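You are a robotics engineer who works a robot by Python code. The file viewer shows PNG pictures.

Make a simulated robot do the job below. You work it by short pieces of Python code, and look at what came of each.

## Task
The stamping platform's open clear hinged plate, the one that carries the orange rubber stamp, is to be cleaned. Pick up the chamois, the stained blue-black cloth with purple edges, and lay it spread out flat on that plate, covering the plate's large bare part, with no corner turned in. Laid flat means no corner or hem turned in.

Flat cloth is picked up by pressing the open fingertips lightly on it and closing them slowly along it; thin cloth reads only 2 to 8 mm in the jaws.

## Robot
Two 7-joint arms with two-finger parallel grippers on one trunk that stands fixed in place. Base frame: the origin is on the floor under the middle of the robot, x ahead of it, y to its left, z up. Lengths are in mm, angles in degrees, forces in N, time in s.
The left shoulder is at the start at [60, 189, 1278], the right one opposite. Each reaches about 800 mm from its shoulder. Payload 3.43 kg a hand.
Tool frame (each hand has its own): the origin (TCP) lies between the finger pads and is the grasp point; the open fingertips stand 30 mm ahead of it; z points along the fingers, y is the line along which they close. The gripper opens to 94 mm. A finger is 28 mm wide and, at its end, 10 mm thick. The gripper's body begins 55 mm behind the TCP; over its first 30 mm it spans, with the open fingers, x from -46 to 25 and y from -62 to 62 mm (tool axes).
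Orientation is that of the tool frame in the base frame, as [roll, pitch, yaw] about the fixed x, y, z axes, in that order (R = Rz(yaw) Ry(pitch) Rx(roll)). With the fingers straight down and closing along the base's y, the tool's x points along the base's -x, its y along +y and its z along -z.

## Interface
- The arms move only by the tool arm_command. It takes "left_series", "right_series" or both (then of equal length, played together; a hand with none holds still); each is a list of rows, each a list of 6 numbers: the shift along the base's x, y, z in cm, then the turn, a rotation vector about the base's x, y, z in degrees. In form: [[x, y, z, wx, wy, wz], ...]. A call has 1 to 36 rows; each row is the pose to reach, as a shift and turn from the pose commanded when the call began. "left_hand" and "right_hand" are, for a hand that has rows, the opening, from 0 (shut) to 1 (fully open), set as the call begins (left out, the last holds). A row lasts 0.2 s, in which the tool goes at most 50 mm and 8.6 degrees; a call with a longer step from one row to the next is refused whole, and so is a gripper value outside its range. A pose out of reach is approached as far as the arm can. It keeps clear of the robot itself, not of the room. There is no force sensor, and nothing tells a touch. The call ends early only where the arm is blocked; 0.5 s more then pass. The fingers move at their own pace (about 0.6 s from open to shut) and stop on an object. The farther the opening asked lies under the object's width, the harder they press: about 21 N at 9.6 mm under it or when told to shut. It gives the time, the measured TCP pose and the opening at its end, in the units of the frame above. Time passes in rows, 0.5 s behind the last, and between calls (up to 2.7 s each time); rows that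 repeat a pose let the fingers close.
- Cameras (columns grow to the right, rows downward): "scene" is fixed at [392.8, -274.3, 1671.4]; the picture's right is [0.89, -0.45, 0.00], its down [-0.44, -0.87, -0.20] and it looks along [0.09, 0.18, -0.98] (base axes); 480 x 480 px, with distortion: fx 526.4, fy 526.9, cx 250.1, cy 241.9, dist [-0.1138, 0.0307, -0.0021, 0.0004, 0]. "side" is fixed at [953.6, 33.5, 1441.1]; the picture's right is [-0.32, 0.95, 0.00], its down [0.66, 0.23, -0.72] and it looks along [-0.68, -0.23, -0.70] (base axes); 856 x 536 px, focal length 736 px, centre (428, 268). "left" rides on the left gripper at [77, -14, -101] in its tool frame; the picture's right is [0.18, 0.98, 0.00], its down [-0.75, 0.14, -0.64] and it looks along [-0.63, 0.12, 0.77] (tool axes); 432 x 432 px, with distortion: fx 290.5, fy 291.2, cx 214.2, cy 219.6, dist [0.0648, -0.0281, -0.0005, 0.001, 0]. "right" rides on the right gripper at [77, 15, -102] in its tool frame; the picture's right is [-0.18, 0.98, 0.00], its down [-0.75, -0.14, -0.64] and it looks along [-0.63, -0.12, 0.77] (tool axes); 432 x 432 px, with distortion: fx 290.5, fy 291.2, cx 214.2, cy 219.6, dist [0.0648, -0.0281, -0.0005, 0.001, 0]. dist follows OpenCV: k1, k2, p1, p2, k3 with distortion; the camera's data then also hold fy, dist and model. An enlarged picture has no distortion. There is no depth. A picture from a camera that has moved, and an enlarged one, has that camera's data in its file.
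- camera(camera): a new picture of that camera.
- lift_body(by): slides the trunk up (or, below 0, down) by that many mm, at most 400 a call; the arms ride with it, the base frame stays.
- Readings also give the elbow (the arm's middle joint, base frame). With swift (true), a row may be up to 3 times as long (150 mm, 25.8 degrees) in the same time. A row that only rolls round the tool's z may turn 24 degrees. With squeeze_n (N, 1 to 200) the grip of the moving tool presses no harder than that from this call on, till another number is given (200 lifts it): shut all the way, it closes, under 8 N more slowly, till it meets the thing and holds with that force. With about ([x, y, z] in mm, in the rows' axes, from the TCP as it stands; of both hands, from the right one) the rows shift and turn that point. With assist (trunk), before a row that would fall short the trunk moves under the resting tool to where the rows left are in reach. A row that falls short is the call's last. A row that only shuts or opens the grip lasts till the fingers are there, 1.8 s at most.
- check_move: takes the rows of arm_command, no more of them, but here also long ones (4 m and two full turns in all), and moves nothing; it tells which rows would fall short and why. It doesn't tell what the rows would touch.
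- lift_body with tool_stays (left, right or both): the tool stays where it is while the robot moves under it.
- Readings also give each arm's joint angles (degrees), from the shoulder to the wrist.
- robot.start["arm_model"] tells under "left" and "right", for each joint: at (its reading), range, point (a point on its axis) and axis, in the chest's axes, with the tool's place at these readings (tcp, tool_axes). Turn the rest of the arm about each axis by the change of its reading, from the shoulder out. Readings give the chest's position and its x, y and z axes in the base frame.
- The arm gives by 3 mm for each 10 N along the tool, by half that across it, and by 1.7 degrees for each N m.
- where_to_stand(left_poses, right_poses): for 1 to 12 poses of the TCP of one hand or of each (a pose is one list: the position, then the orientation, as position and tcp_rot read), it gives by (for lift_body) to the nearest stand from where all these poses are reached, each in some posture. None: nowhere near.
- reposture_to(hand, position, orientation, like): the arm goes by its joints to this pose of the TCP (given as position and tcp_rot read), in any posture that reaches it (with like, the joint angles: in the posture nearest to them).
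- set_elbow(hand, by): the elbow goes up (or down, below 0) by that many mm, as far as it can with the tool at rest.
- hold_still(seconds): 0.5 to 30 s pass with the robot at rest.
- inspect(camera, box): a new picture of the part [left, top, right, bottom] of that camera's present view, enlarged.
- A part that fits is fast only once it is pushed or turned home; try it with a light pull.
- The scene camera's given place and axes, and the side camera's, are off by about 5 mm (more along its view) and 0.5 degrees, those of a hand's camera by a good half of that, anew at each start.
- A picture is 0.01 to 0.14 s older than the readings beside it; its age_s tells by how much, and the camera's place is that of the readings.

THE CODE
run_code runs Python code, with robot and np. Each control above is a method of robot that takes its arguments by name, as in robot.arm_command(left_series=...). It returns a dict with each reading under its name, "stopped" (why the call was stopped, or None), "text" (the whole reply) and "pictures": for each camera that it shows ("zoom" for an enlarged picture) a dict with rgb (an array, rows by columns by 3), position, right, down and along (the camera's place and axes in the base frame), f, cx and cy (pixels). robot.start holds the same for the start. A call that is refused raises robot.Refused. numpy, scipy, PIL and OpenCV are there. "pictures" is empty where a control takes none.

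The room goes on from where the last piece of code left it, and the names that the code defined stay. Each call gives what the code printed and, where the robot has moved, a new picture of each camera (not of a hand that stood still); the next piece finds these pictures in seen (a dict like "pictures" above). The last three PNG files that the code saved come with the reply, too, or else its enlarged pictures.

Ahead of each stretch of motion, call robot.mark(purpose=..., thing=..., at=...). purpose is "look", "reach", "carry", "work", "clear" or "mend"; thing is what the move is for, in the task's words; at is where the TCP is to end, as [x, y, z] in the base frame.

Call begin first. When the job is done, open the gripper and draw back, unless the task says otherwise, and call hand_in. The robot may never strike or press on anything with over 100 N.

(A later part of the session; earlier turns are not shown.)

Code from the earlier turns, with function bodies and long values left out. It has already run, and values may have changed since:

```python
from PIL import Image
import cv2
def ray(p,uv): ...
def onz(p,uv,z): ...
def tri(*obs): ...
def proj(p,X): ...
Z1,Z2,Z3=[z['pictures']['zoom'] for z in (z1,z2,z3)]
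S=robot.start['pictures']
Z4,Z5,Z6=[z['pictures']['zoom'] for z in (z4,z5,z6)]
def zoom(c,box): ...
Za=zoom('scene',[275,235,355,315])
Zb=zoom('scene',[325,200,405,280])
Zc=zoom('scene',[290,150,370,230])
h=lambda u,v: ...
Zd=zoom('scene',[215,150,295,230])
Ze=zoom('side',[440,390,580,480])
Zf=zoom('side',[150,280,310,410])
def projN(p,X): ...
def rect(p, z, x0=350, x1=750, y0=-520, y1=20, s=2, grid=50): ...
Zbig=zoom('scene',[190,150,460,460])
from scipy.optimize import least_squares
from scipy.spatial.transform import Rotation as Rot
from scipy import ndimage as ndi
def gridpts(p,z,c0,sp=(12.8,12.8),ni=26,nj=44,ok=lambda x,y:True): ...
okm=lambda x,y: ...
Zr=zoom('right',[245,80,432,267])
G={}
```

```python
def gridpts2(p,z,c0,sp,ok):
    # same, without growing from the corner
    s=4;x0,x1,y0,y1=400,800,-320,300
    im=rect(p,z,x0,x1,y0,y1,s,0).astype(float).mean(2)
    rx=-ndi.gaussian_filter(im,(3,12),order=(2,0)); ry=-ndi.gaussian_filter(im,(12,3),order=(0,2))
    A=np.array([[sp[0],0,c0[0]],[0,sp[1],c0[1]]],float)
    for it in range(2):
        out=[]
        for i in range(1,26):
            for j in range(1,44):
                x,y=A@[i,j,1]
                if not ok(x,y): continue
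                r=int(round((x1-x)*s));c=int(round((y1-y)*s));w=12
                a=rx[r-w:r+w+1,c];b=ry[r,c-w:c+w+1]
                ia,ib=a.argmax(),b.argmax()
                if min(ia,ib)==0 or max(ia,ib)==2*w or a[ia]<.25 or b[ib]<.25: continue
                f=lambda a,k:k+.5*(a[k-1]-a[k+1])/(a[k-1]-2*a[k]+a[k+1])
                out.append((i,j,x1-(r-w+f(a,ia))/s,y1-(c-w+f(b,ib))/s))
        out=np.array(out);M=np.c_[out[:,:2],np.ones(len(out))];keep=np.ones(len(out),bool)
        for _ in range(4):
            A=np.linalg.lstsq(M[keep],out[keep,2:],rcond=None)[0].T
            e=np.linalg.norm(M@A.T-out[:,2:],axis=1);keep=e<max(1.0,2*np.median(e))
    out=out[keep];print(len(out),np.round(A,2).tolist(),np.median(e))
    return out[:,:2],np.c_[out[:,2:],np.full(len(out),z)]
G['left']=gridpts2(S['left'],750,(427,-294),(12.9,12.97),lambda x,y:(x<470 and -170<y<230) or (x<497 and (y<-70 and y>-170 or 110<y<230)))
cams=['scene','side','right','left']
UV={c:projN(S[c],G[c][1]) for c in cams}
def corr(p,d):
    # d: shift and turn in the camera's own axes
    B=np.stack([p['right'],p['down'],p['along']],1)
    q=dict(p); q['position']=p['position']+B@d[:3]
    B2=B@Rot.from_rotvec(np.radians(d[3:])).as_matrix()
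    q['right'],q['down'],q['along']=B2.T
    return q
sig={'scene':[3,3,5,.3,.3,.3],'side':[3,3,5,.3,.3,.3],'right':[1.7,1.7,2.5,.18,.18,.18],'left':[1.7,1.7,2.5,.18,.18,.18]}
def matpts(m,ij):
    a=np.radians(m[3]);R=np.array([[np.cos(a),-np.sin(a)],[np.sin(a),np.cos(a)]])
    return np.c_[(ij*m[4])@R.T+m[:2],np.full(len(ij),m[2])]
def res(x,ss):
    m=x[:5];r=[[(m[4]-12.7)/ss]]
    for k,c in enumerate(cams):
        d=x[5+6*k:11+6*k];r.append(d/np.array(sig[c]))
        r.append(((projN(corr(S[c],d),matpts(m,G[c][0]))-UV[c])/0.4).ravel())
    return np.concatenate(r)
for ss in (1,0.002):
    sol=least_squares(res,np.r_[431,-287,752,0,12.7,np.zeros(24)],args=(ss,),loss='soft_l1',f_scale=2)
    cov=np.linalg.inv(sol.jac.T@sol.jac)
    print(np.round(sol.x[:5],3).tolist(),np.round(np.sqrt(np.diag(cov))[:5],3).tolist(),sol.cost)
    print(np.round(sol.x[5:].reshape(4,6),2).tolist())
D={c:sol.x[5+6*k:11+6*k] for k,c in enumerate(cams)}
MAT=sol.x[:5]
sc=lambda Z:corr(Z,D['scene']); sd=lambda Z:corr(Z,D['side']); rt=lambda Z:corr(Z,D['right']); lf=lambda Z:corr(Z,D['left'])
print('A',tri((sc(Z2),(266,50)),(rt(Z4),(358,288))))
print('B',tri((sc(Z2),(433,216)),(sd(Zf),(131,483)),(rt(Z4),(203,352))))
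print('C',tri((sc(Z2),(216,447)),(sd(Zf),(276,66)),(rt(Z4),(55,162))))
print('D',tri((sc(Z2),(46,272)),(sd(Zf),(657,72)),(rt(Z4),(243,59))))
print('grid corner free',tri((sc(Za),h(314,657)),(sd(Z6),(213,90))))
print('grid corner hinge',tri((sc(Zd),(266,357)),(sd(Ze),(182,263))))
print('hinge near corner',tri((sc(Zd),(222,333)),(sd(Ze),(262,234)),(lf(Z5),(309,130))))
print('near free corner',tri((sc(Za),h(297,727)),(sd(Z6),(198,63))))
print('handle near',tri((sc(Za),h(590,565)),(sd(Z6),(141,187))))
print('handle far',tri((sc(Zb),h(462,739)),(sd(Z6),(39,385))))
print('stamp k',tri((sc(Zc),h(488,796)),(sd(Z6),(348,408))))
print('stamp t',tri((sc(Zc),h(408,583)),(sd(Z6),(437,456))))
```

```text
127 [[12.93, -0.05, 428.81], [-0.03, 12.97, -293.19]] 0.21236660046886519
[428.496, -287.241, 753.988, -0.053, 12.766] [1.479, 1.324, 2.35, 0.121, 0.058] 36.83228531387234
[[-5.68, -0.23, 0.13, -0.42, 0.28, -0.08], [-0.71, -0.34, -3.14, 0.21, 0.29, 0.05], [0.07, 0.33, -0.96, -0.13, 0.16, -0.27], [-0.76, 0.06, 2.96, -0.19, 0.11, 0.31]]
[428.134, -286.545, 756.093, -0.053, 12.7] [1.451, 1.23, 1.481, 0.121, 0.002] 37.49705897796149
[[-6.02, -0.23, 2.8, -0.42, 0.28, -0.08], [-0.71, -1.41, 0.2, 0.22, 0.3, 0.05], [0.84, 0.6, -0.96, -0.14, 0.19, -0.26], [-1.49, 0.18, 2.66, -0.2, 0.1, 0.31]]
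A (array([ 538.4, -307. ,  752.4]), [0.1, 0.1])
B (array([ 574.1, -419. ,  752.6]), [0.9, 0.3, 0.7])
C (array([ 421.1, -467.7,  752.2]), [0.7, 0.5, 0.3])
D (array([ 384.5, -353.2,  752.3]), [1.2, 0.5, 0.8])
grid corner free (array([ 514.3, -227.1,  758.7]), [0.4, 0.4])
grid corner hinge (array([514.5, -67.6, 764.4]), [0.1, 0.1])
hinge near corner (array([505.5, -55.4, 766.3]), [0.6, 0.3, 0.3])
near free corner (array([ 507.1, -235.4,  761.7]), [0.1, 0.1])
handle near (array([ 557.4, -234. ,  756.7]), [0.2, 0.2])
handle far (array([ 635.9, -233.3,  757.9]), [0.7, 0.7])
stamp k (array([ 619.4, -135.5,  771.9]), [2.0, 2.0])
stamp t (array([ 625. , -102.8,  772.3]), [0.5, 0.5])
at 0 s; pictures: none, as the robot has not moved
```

```python
def Rz(a): return Rot.from_euler('z',a,degrees=True)
R0=Rot.from_euler('xyz',[180,0,180],degrees=True)
cmd={'p':np.array(robot.start['right_position'],float),'R':Rot.from_euler('xyz',robot.start['right_tcp_rot'],degrees=True)}
def rows_for(poses):
    return [list(map(float,np.r_[(np.array(p)-cmd['p'])/10,(R*cmd['R'].inv()).as_rotvec(degrees=True)])) for p,R in poses]
def go(poses,hand=None,**kw):
    a=dict(right_series=rows_for(poses),**kw)
    if hand is not None: a['right_hand']=float(hand)
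    r=robot.arm_command(**a)
    cmd['p']=np.array(poses[-1][0],float);cmd['R']=poses[-1][1]
    print('cmd',cmd['p'],'meas',r['right_position'],r['right_tcp_rot'],'w',r['right_grip_width'],'stopped',r['stopped'],'t',r['clock'])
    return r
def slerp(Ra,Rb,t): return Rot.from_rotvec((Rb*Ra.inv()).as_rotvec()*t)*Ra
def bez(P,t):
    P=[np.array(p,float) for p in P]
    while len(P)>1: P=[a+(b-a)*t for a,b in zip(P[:-1],P[1:])]
    return P[0]
ss=lambda t:.5*t+.5*(3*t*t-2*t**3)
th=17.5;ax=np.array([np.cos(np.radians(th)),np.sin(np.radians(th)),0])
Pg=np.array([556.3,-363,0])-36*ax
Rg=Rz(th-90)*R0
hover=Pg+[0,0,805]
n=12
poses=[(bez([cmd['p'],[Pg[0]-30,Pg[1]+5,960],Pg+[0,0,880],hover],ss(k/n)),slerp(cmd['R'],Rg,ss(k/n))) for k in range(1,n+1)]
print(Pg)
print(robot.check_move(right_series=rows_for(poses))['text'])
print(robot.check_move(right_series=rows_for([(hover,Rg),(Pg+[0,0,780],Rg),(Pg+[0,0,930],Rg),([552,-240,920],R0),([552,-100,830],R0),([552,-100,797],R0),([552,-100,900],R0)]))['text'])
```

```text
[ 522.  -373.8    0. ]
every row is in reach
every row is in reach
at 0 s; pictures: scene, side
```

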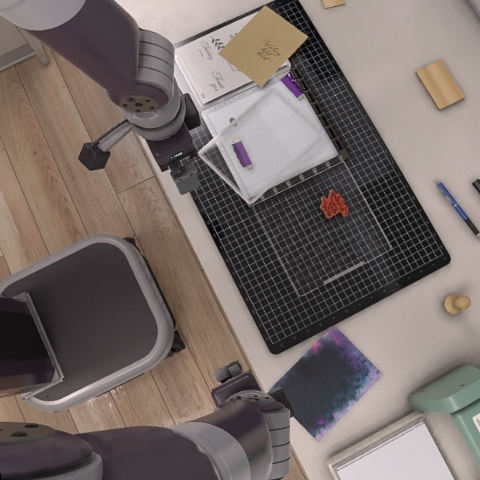

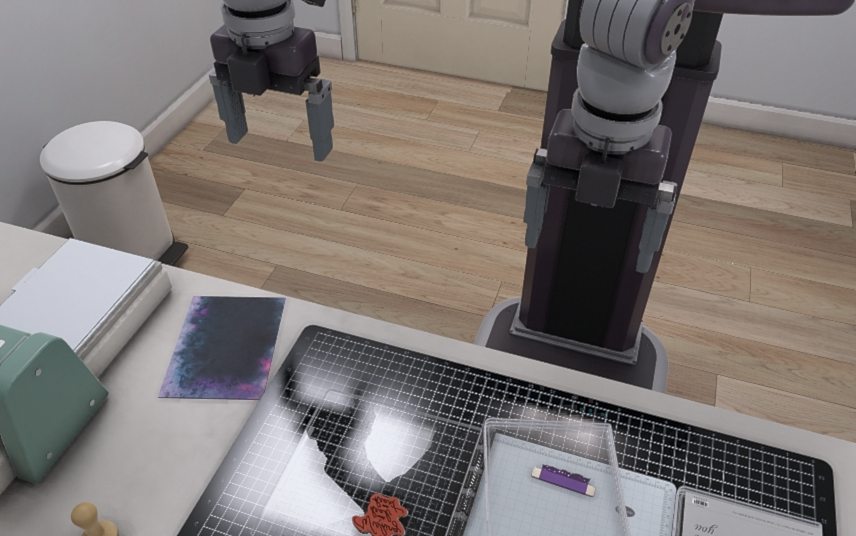

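```python
hover=Pg+[0,0,798]
poses=[(bez([cmd['p'],[Pg[0]-30,Pg[1]+5,960],Pg+[0,0,880],hover],ss(k/n)),slerp(cmd['R'],Rg,ss(k/n))) for k in range(1,n+1)]
robot.mark(purpose='reach',thing='chamois',at=[float(Pg[0]),float(Pg[1]),781.0])
r=go(poses,hand=46/94)
print(r['text'])
```

```text
cmd [ 522.  -373.8  798. ] meas [521.2, -374.0, 796.7] [-179.9, 0.1, 107.3] w 45.8 stopped None t 2.9
clock: 2.9
left_position: [414.4, 11.0, 997.4]
left_tcp_rot: [179.9, -0.1, 180.0]
left_grip_width: 93.8
left_joint angles: [-26.7, 39.9, 23.3, 94.7, -0.1, 22.2, 26.7]
left_elbow: [290.5, 73.2, 1440.8]
right_position: [521.2, -374.0, 796.7]
right_tcp_rot: [-179.9, 0.1, 107.3]
right_grip_width: 45.8
right_joint angles: [21.7, 91.9, 14.1, 36.2, -0.3, 38.0, 51.3]
right_elbow: [339.3, -299.8, 1195.8]
right joints allow a turn about the tool's z of: [120.0, -220.0]
trunk travel left (down, up): [-850.0, 140.0]
chest position: [2.8, -2.2, 1277.3]
chest axes: [[1.0, 0.0, -0.0023], [0.0, 1.0, 0.0013], [0.0023, -0.0013, 1.0]]
at 3 s; pictures: scene, right, side
```

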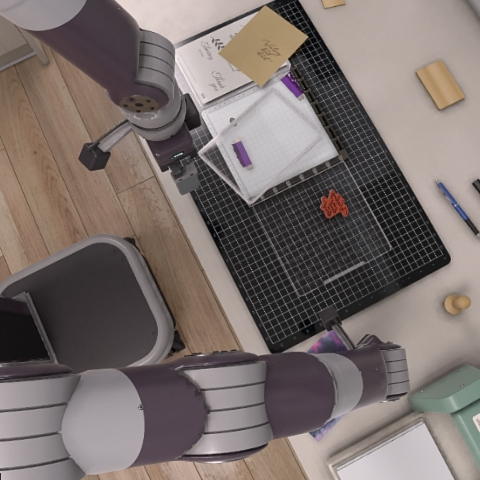

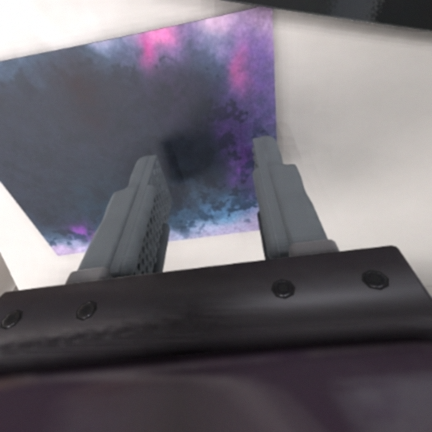

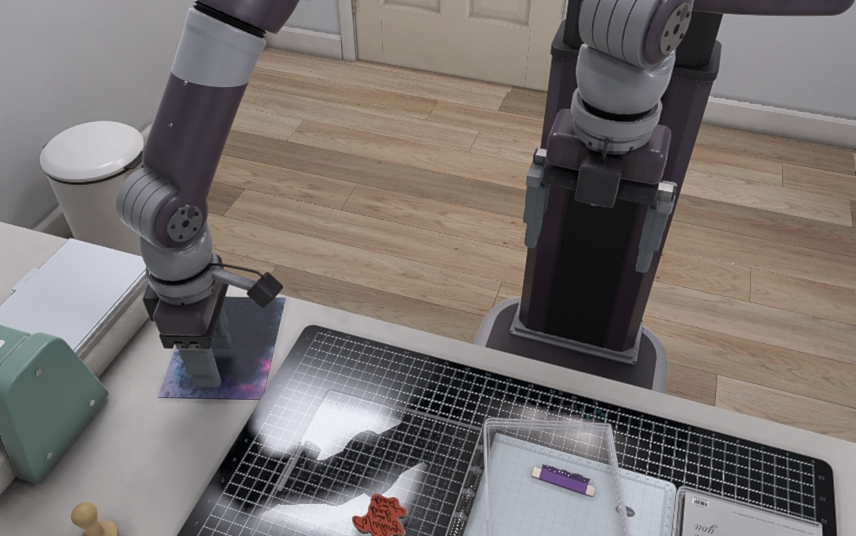

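```python
H1=seen['right']
print('C',tri((rt(Z4),(55,162)),(rt(H1),(54,256))), 'note: check which corner')
for n_,uv in [('A',(272,7)),('c?',(54,256))]:
    print(n_,onz(rt(H1),uv,752), onz(H1,uv,752))
print('A tri',tri((rt(Z4),(358,288)),(rt(H1),(272,7))),tri((sc(Z2),(266,50)),(rt(H1),(272,7))))
Zg=zoom('side',[150,320,280,410])
def tool(r,side='right'):
    return np.array(r[side+'_position'],float),Rot.from_euler('xyz',r[side+'_tcp_rot'],degrees=True)
def draw_tips(Z,r,im=None,k=1,dz=0):
    p,R=tool(r);w=r['right_grip_width']/2
    im=np.ascontiguousarray(cv2.resize(Z['rgb'],None,fx=k,fy=k,interpolation=cv2.INTER_CUBIC)) if im is None else im
    for s in(-1,1):
        q=np.array([[-14,s*w,30],[14,s*w,30],[14,s*(w+10),30],[-14,s*(w+10),30]])
        uv=(projN(Z,p+R.apply(q)+[0,0,dz])+.5)*k-.5
        cv2.polylines(im,[np.int32(np.round(uv))],True,(0,255,0) if dz==0 else (255,255,0),1)
    return im
im=draw_tips(sd(Zg),r); im=draw_tips(sd(Zg),r,im,dz=-14.7); Image.fromarray(im).save('a0.png')
im=draw_tips(rt(H1),r,k=2); im=draw_tips(rt(H1),r,im,k=2,dz=-14.7); Image.fromarray(im).save('a1.png')
Image.fromarray(np.hstack([rect(rt(H1),752,370,600,-490,-280,2.5),rect(sc(Z2),752,370,600,-490,-280,2.5)])).save('a2.png')
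```

```text
C (array([ 419. , -465.6,  754.4]), [1.2, 1.2]) note: check which corner
A [ 538.6 -303.7  752. ] [ 537.5 -303.7  752. ]
c? [ 417.2 -466.9  752. ] [ 416.5 -464.4  752. ]
A tri (array([ 539.1, -305.3,  750.9]), [1.6, 1.6]) (array([ 562.9, -313. ,  602.7]), [0.2, 0.2])
at 3 s; pictures: a0.png, a1.png, a2.png
```

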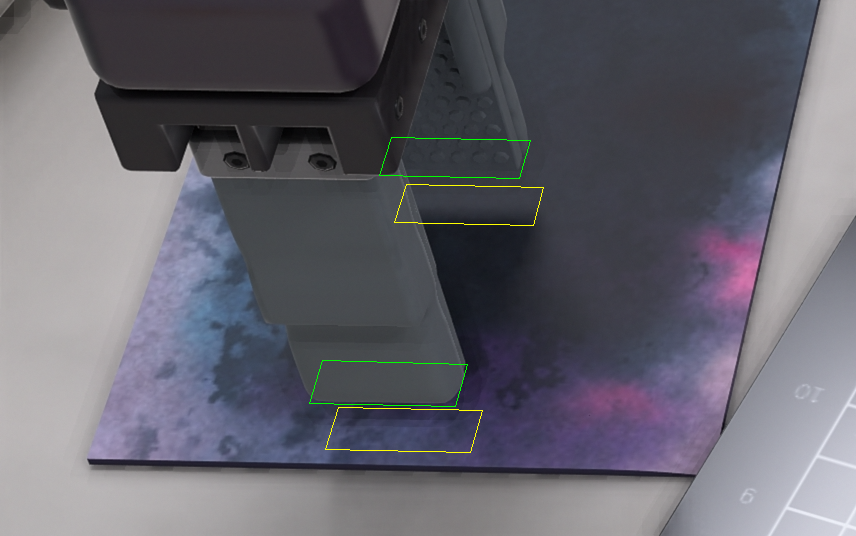

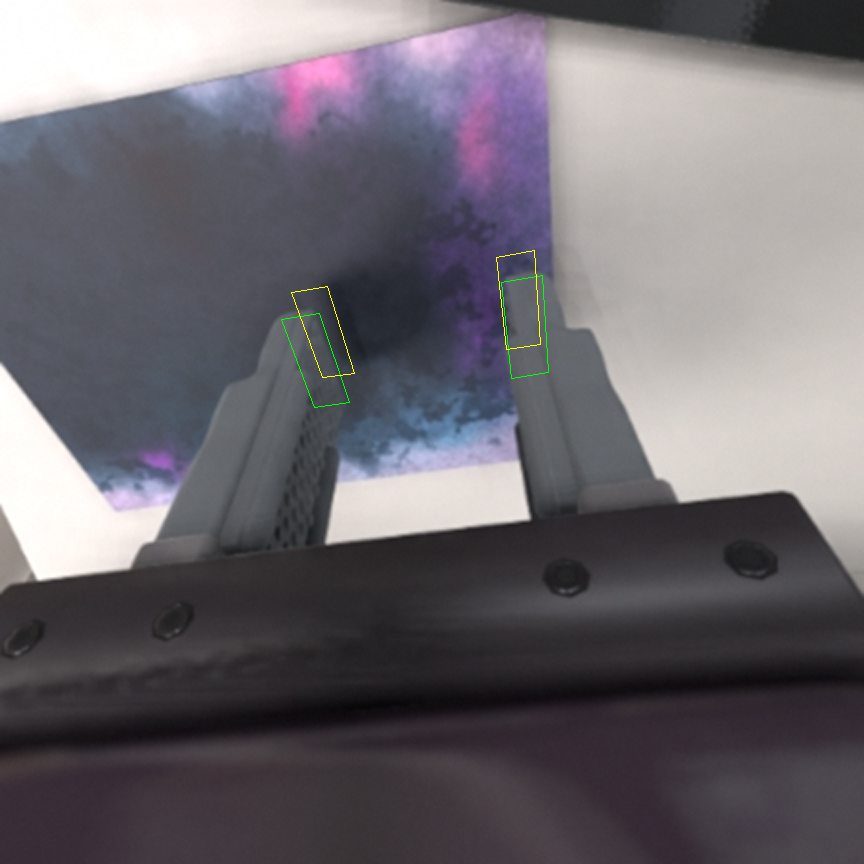

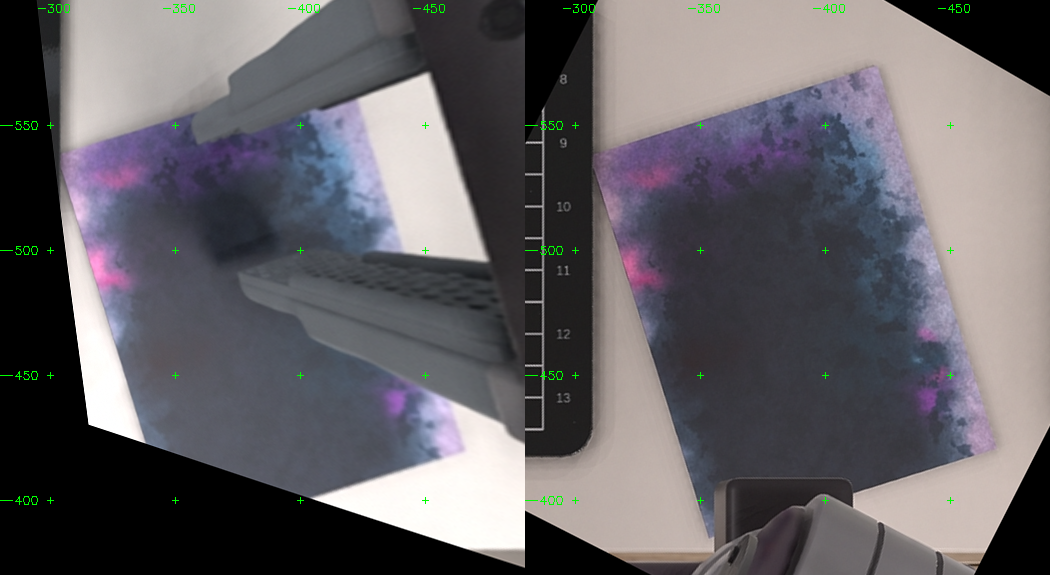

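```python
r=go([(Pg+[0,0,z],Rg) for z in (791,785.5,782.5,781.3)])
print(r['right_joint angles'],r['chest position'])
Zg=zoom('side',[150,320,280,410])
Image.fromarray(draw_tips(sd(Zg),r)).save('a0.png')
```

```text
cmd [ 522.  -373.8  781.3] meas [521.5, -372.1, 781.6] [-179.8, 0.0, 107.1] w 45.8 stopped None t 4.0
[21.7, 97.3, 11.1, 32.1, -0.3, 39.5, 51.3] [2.1, -1.5, 1278.0]
at 4 s; pictures: scene, right, side, a0.png
```

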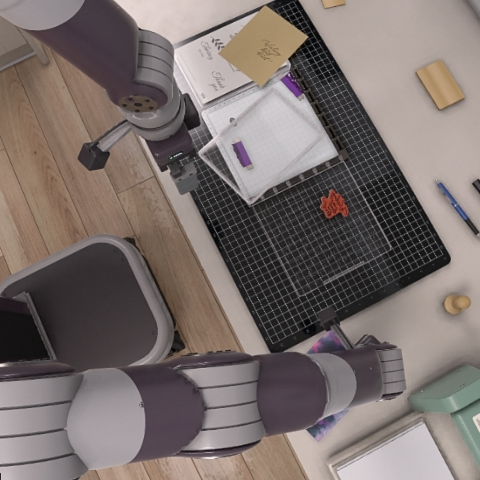

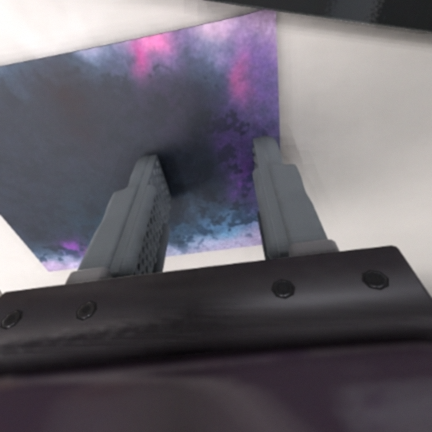

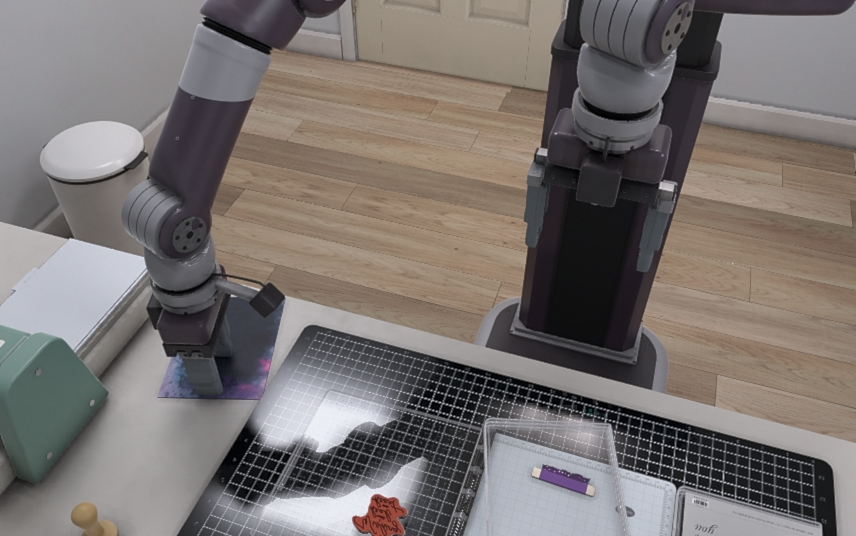

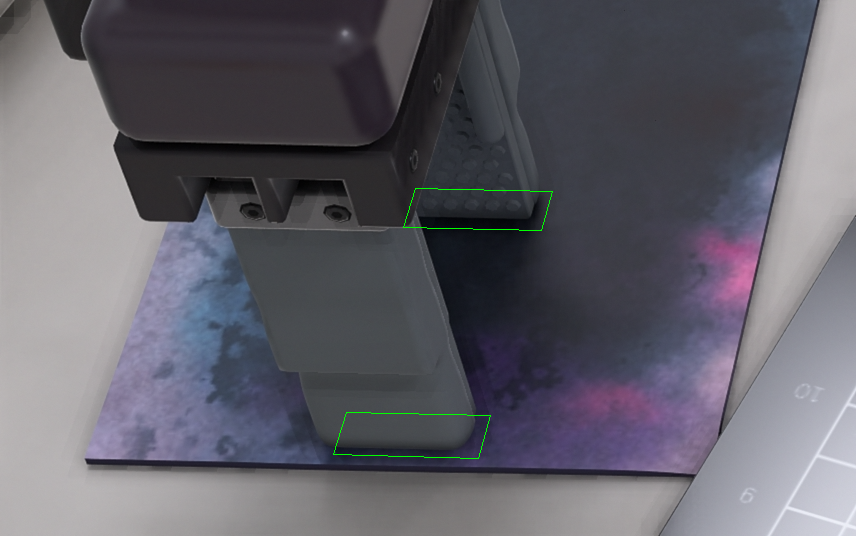

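```python
H2=seen['right']
Zh=zoom('right',[120,110,300,290])
Zi=zoom('side',[175,335,265,405])
Image.fromarray(Zh['rgb']).resize((864,864),Image.BICUBIC).save('a0.png')
Image.fromarray((255*(Zi['rgb']/255.)**.6).astype(np.uint8)).save('a1.png')
# height of the cloth by matching its texture between the scene view and the hand views
def shift_at(Ha,z,c,w=14):
    a=rect(rt(Ha),z,c[0]-w,c[0]+w,c[1]-w,c[1]+w,4,0).astype(np.float32)
    b=rect(sc(Z2),752,c[0]-w-8,c[0]+w+8,c[1]-w-8,c[1]+w+8,4,0).astype(np.float32)
    m=cv2.matchTemplate(b,a,cv2.TM_CCOEFF_NORMED);i,j=np.unravel_index(m.argmax(),m.shape)
    return (i-32)/4,(j-32)/4,round(float(m.max()),2)
for Ha in (H1,H2):
  for z in (749,752,755):
    print(z,[shift_at(Ha,z,c) for c in [(492,-330),(528,-325),(528,-405),(438,-447)]])
```

```text
749 [(np.float64(-0.75), np.float64(2.75), 0.99), (np.float64(0.25), np.float64(2.25), 0.94), (np.float64(0.0), np.float64(0.25), 0.96), (np.float64(-2.75), np.float64(-0.25), 0.72)]
752 [(np.float64(-0.25), np.float64(3.25), 0.99), (np.float64(0.0), np.float64(3.0), 0.94), (np.float64(-0.25), np.float64(2.5), 0.97), (np.float64(-1.0), np.float64(2.75), 0.7)]
755 [(np.float64(0.25), np.float64(3.75), 0.99), (np.float64(-0.25), np.float64(3.5), 0.93), (np.float64(-0.75), np.float64(4.75), 0.98), (np.float64(0.5), np.float64(5.75), 0.65)]
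749 [(np.float64(-0.25), np.float64(2.5), 0.99), (np.float64(0.75), np.float64(2.25), 0.94), (np.float64(0.75), np.float64(-0.25), 0.95), (np.float64(-2.5), np.float64(-1.0), 0.69)]
752 [(np.float64(0.25), np.float64(3.0), 0.99), (np.float64(0.5), np.float64(2.75), 0.93), (np.float64(0.25), np.float64(2.25), 0.97), (np.float64(-0.75), np.float64(2.25), 0.67)]
755 [(np.float64(0.75), np.float64(3.75), 0.99), (np.float64(0.0), np.float64(3.5), 0.93), (np.float64(-0.25), np.float64(5.0), 0.98), (np.float64(1.0), np.float64(5.5), 0.65)]
at 4 s; pictures: a0.png, a1.png
```

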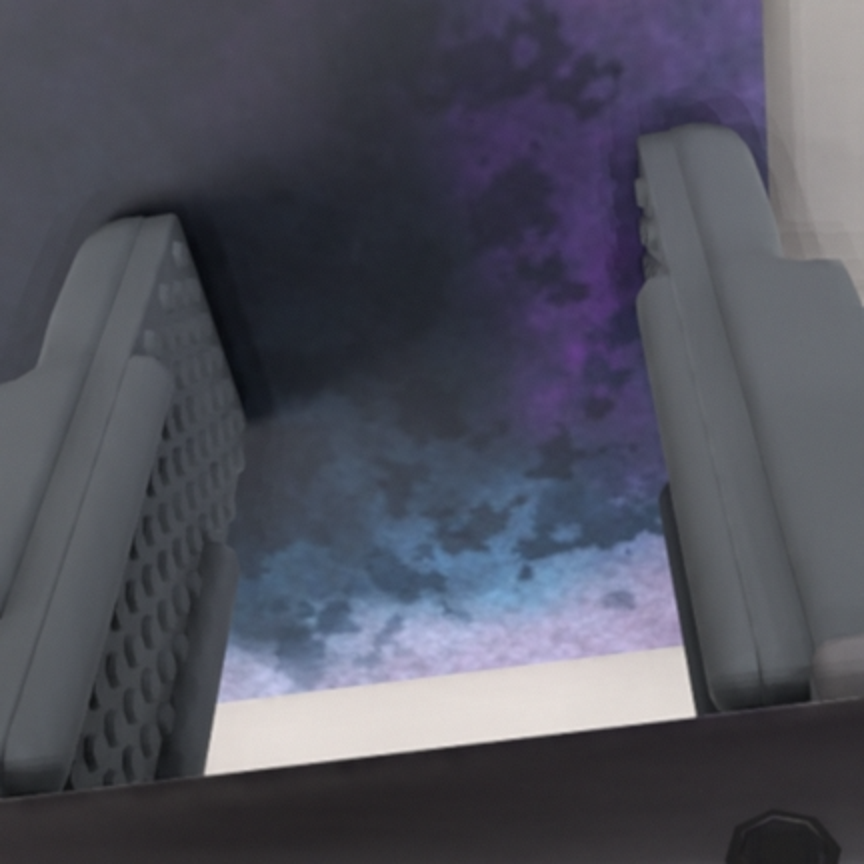

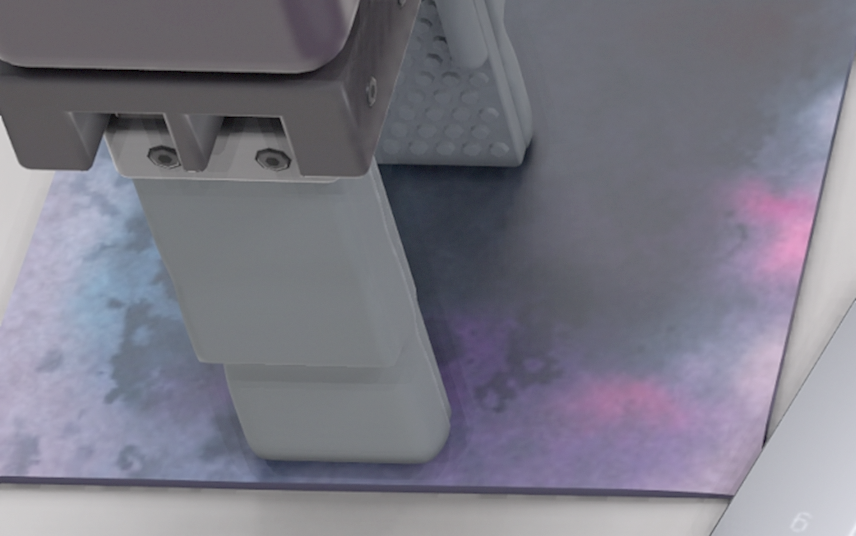

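```python
r=go([(Pg+[0,0,780.9],Rg)]*6,hand=0,squeeze_n=7)
Zi=zoom('side',[150,290,310,410])
Image.fromarray((255*(Zi['rgb']/255.)**.7).astype(np.uint8)).save('a1.png')
```

```text
cmd [ 522.  -373.8  780.9] meas [522.2, -373.1, 783.3] [-179.9, 0.0, 107.2] w 9.5 stopped None t 8.2
at 8 s; pictures: scene, right, side, a1.png
```

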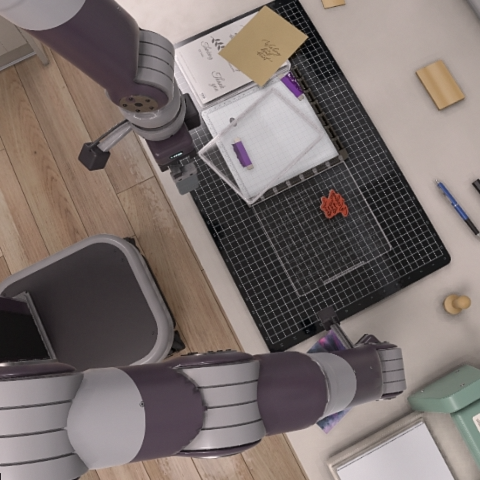

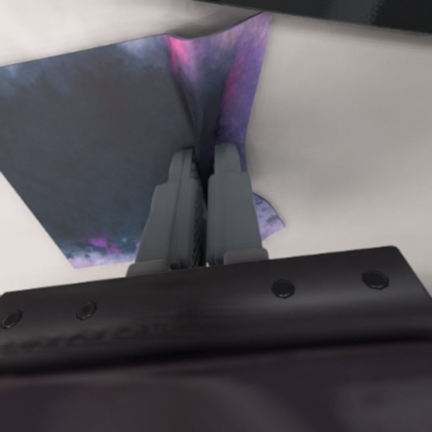

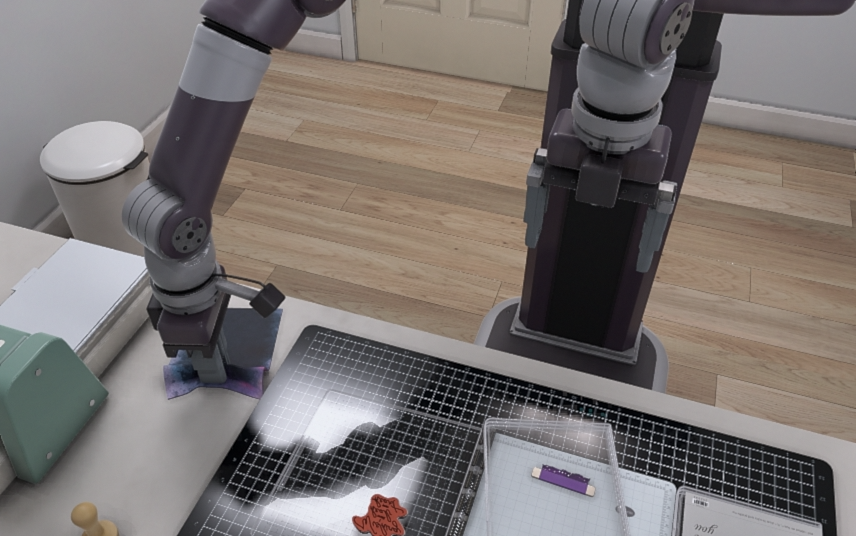

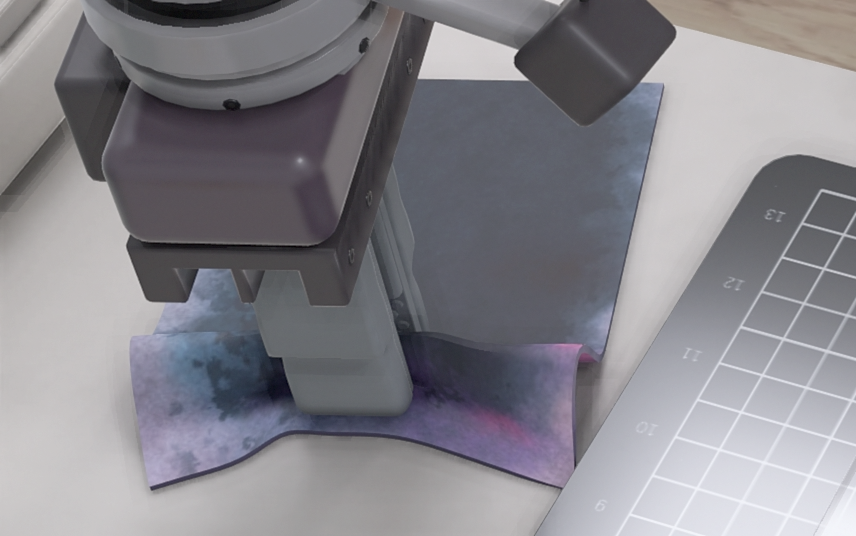

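```python
P1=np.array([552,-225,912.])
p0=cmd['p'].copy();Ra=cmd['R']
n=14
poses=[(p0+[0,0,2],Ra),(p0+[0,0,10],Ra)]
for k in range(1,n+1):
    t=ss(k/n)
    u=np.clip((k/n-.2)/.8,0,1)
    poses.append((bez([p0+[0,0,10],p0+[-5,0,120],p0+[0,10,165],[548,-310,925],P1],t),slerp(Ra,R0,ss(u))))
print(np.array([p for p,_ in poses]))
robot.mark(purpose='carry',thing='chamois',at=[552.,-98.,800.])
r=go(poses,hand=0,squeeze_n=15)
Zi=zoom('side',[200,230,520,480])
Image.fromarray((255*(Zi['rgb']/255.)**.7).astype(np.uint8)).save('a1.png')
```

```text
[[ 522.  -373.8  782.9]
 [ 522.  -373.8  790.9]
 [ 521.2 -373.7  809.1]
 [ 520.6 -373.1  830.7]
 [ 520.5 -371.6  853.3]
 [ 521.1 -368.6  874.7]
 [ 522.7 -363.4  893.3]
 [ 525.4 -355.6  907.8]
 [ 529.1 -344.8  917.6]
 [ 533.5 -331.   923. ]
 [ 538.2 -314.4  924.6]
 [ 542.6 -295.8  923.4]
 [ 546.4 -276.1  920.7]
 [ 549.3 -256.8  917.3]
 [ 551.1 -239.3  914.3]
 [ 552.  -225.   912. ]]
cmd [ 552. -225.  912.] meas [550.3, -223.8, 911.1] [-179.8, -0.1, 179.8] w 3.7 stopped None t 12.4
at 13 s; pictures: scene, right, side, a1.png
```

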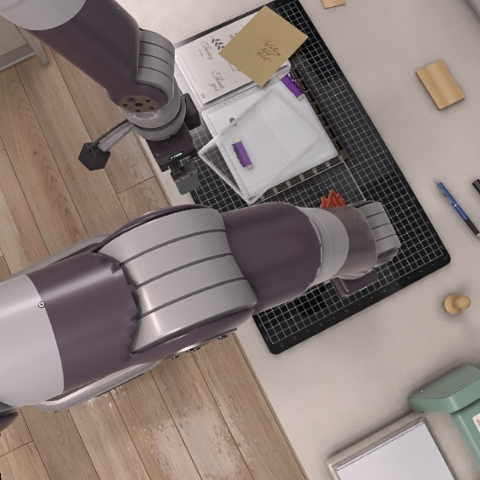

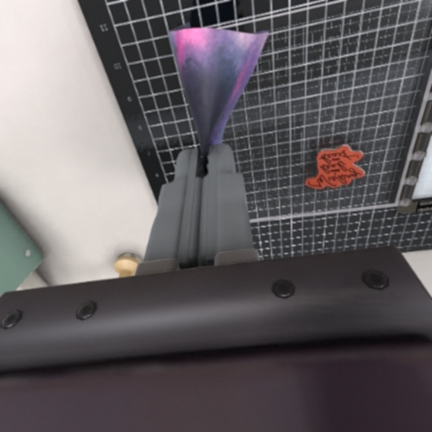

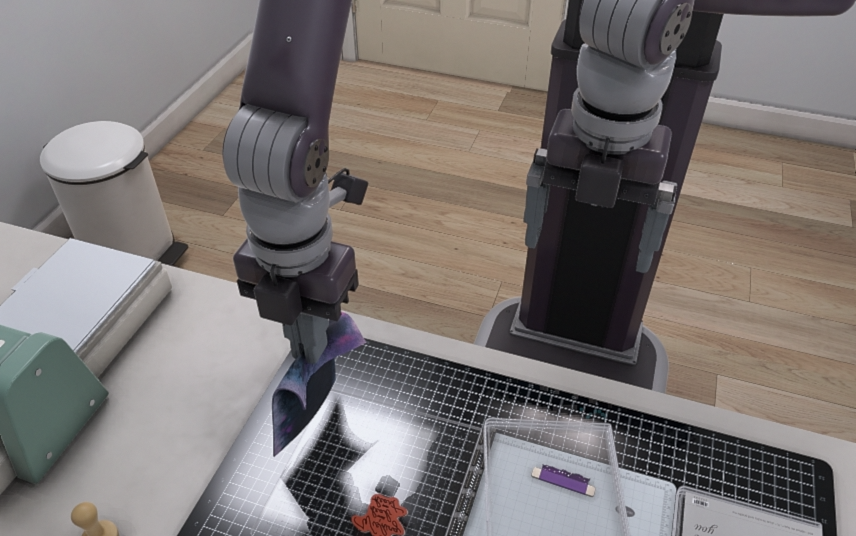

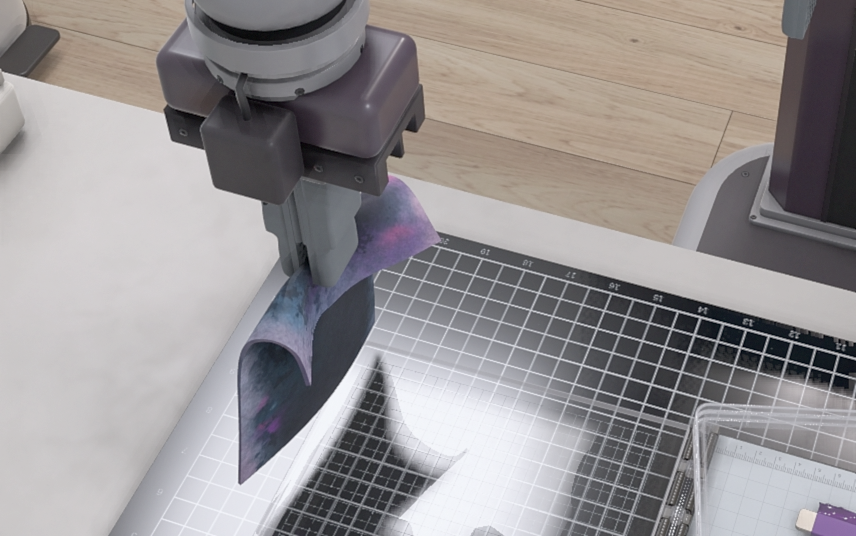

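```python
H3=seen['right']
print('flap near corner',tri((sd(Zi),(440,242)),(rt(H3),(268,32))))
def onx(p,uv,x):
    o,d=ray(p,uv); return o+d*(x-o[0])/d[0]
for x in (600,605,610): print('tail far corner',onx(sd(Zi),(240,483),x),'flap far',onx(sd(Zi),(310,385),x))
Zj=zoom('right',[220,0,432,212])
Zk=zoom('left',[0,60,180,240])
zp=lambda X,Y:762.5+(Y+235)*0.034
a=rect(rt(Zj),zp,480,700,-250,-30,3,grid=20);b=rect(sc(Z1),zp,480,700,-250,-30,3,grid=20)
Image.fromarray(np.hstack([a,b])).save('a0.png')
a=rect(rt(Zj),771,590,680,-160,-70,6,grid=10);b=rect(sc(Zc),771,590,680,-160,-70,6,grid=10)
Image.fromarray(np.hstack([a,b])).save('a1.png')
Image.fromarray(Zk['rgb']).resize((864,864),Image.BICUBIC).save('a2.png')
```

```text
flap near corner (array([ 500.4, -187. ,  854.3]), [0.3, 0.3])
tail far corner [ 600.  -260.1  753.1] flap far [ 600.  -208.5  859.6]
tail far corner [ 605.  -255.9  762.8] flap far [ 605.  -205.1  867.8]
tail far corner [ 610.  -251.8  772.6] flap far [ 610.  -201.7  876.1]
at 13 s; pictures: a0.png, a1.png, a2.png
```

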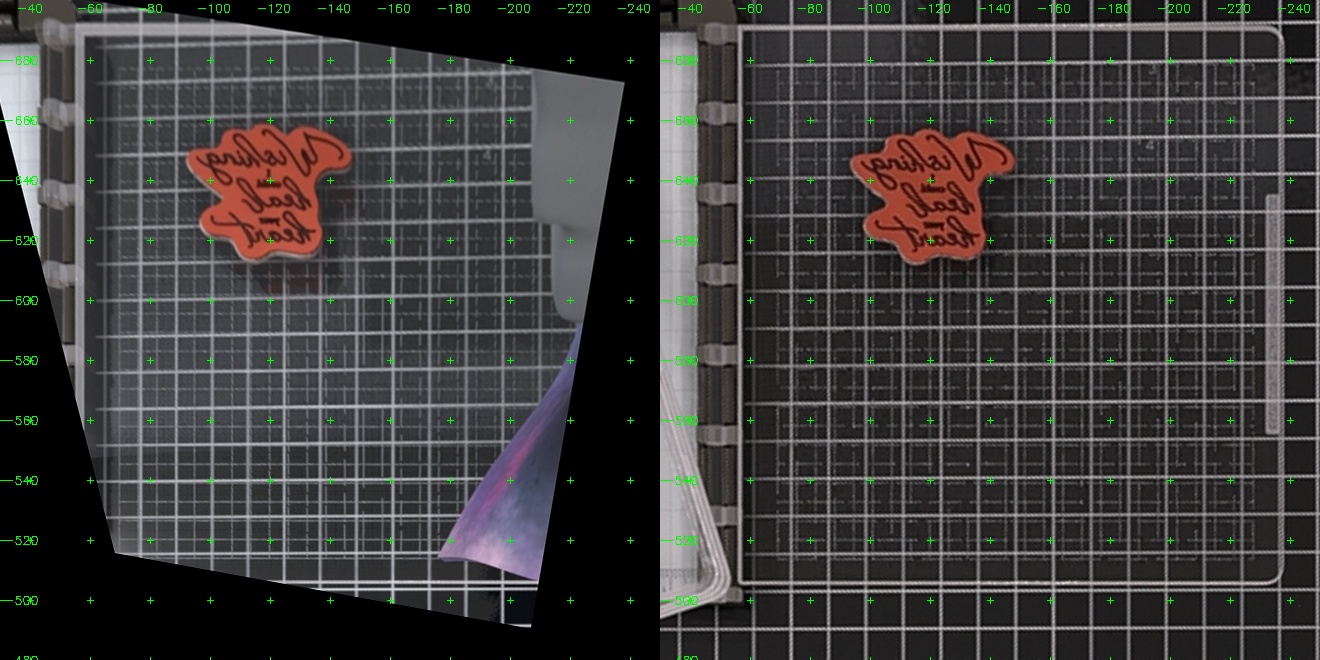

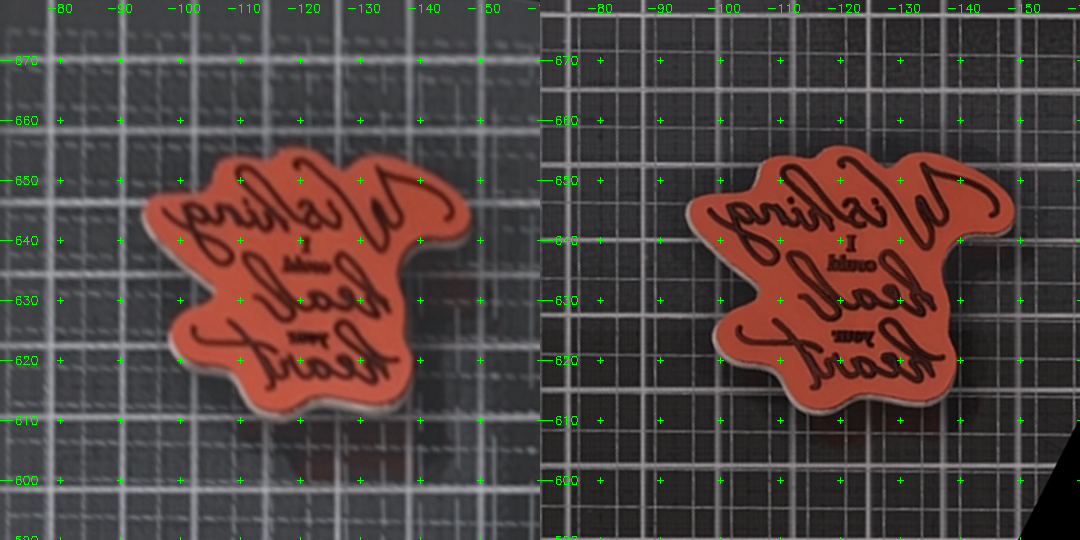

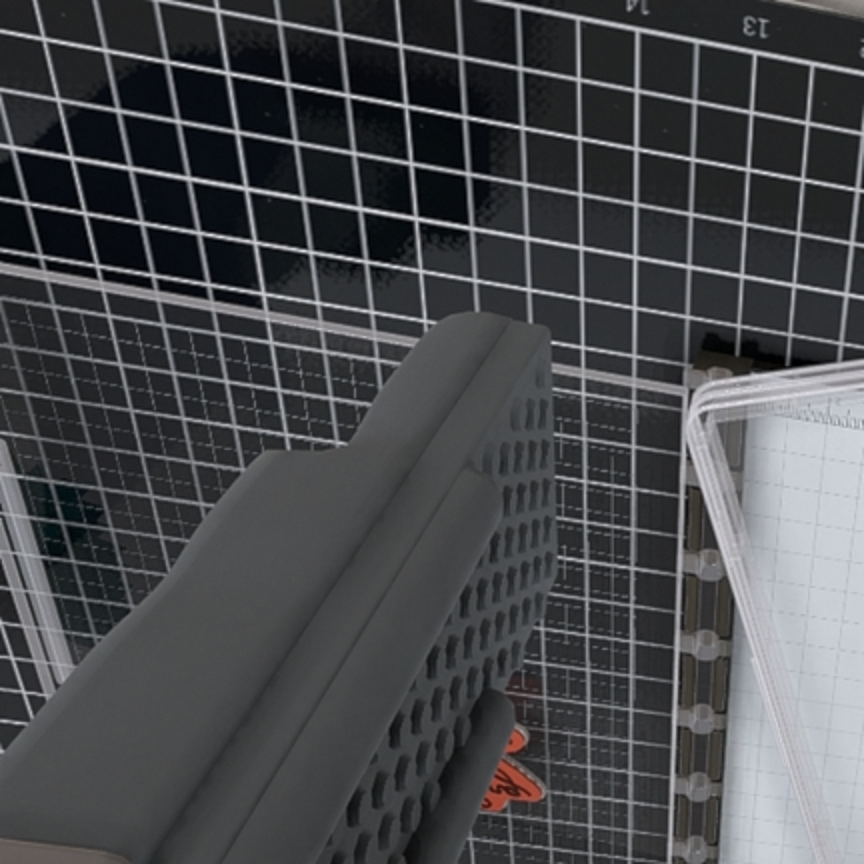

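```python
p0=cmd['p'].copy()
n=11
Rp=Rot.from_euler('x',2,degrees=True)*R0   # the plate rises 2 degrees toward the hinge
P=[p0,[552.5,-188,912],[553,-165,862],[553,-128,830]]
poses=[(bez(P,ss(k/n)),slerp(R0,Rp,k/n)) for k in range(1,n+1)]
print(np.array([p for p,_ in poses]))
r=go(poses)
Zi=zoom('side',[250,330,510,536])
Image.fromarray((255*(Zi['rgb']/255.)**.7).astype(np.uint8)).save('a1.png')
```

```text
[[ 552.1 -218.8  911.5]
 [ 552.2 -210.8  909.5]
 [ 552.3 -201.6  905. ]
 [ 552.5 -191.7  897.9]
 [ 552.6 -181.6  888.4]
 [ 552.7 -171.4  877.2]
 [ 552.9 -161.3  865.3]
 [ 552.9 -151.4  853.9]
 [ 553.  -142.2  843.7]
 [ 553.  -134.2  835.6]
 [ 553.  -128.   830. ]]
cmd [ 553. -128.  830.] meas [551.0, -124.9, 831.0] [178.3, 0.1, 180.0] w 3.7 stopped None t 15.6
at 16 s; pictures: scene, right, side, a1.png
```

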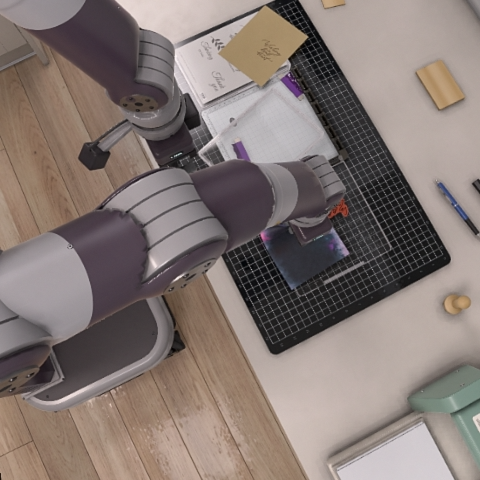

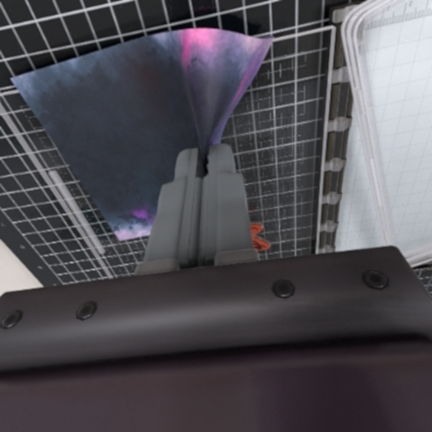

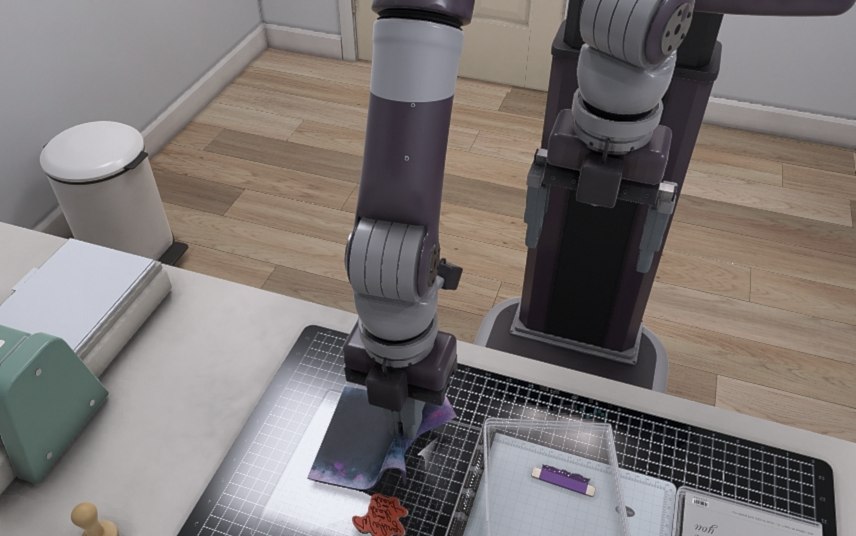

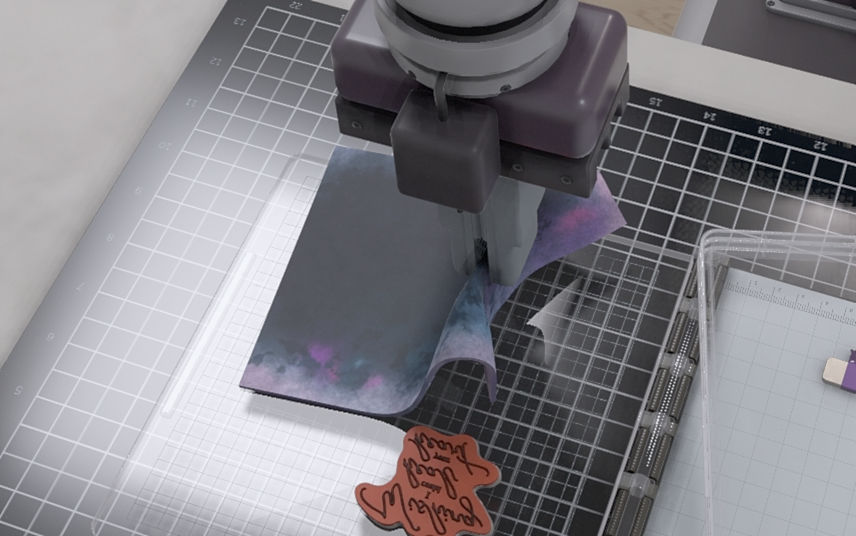

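```python
H4=seen['right']
Zl=zoom('scene',[245,205,365,325])
print('tail near',onz(rt(H4),(11,78),765.5),onz(sd(Zi),(334,147),765.5),tri((rt(H4),(11,78)),(sd(Zi),(334,147))))
print('tail far',onz(rt(H4),(119,240),765.5),onz(sd(Zi),(240,386),765.5),tri((rt(H4),(119,240)),(sd(Zi),(240,386))))
print('flap near',tri((rt(H4),(273,39)),(sd(Zi),(626,224))))
for x in (600,605,610): print('flap far',onx(sd(Zi),(494,403),x))
a=rect(rt(H4),lambda X,Y:zp(X,Y)+1,470,670,-250,-30,3,grid=20);b=rect(sc(Zl),lambda X,Y:zp(X,Y)+1,470,670,-250,-30,3,grid=20)
Image.fromarray(np.hstack([a,b])).save('a0.png')
Zk=zoom('left',[0,80,160,240])
Image.fromarray(Zk['rgb']).resize((864,864),Image.BICUBIC).save('a2.png')
```

```text
tail near [ 497.9 -218.8  765.5] [ 500.2 -219.4  765.5] (array([ 498.3, -220.5,  762.7]), [0.1, 0.1])
tail far [ 617.9 -210.1  765.5] [ 618.9 -208.1  765.5] (array([ 618.2, -209.3,  764.9]), [1.0, 1.0])
flap near (array([503.1, -85.4, 774. ]), [0.0, 0.0])
flap far [ 600.  -108.6  777.4]
flap far [ 605.  -106.6  786.9]
flap far [ 610.  -104.6  796.3]
at 16 s; pictures: a0.png, a2.png
```

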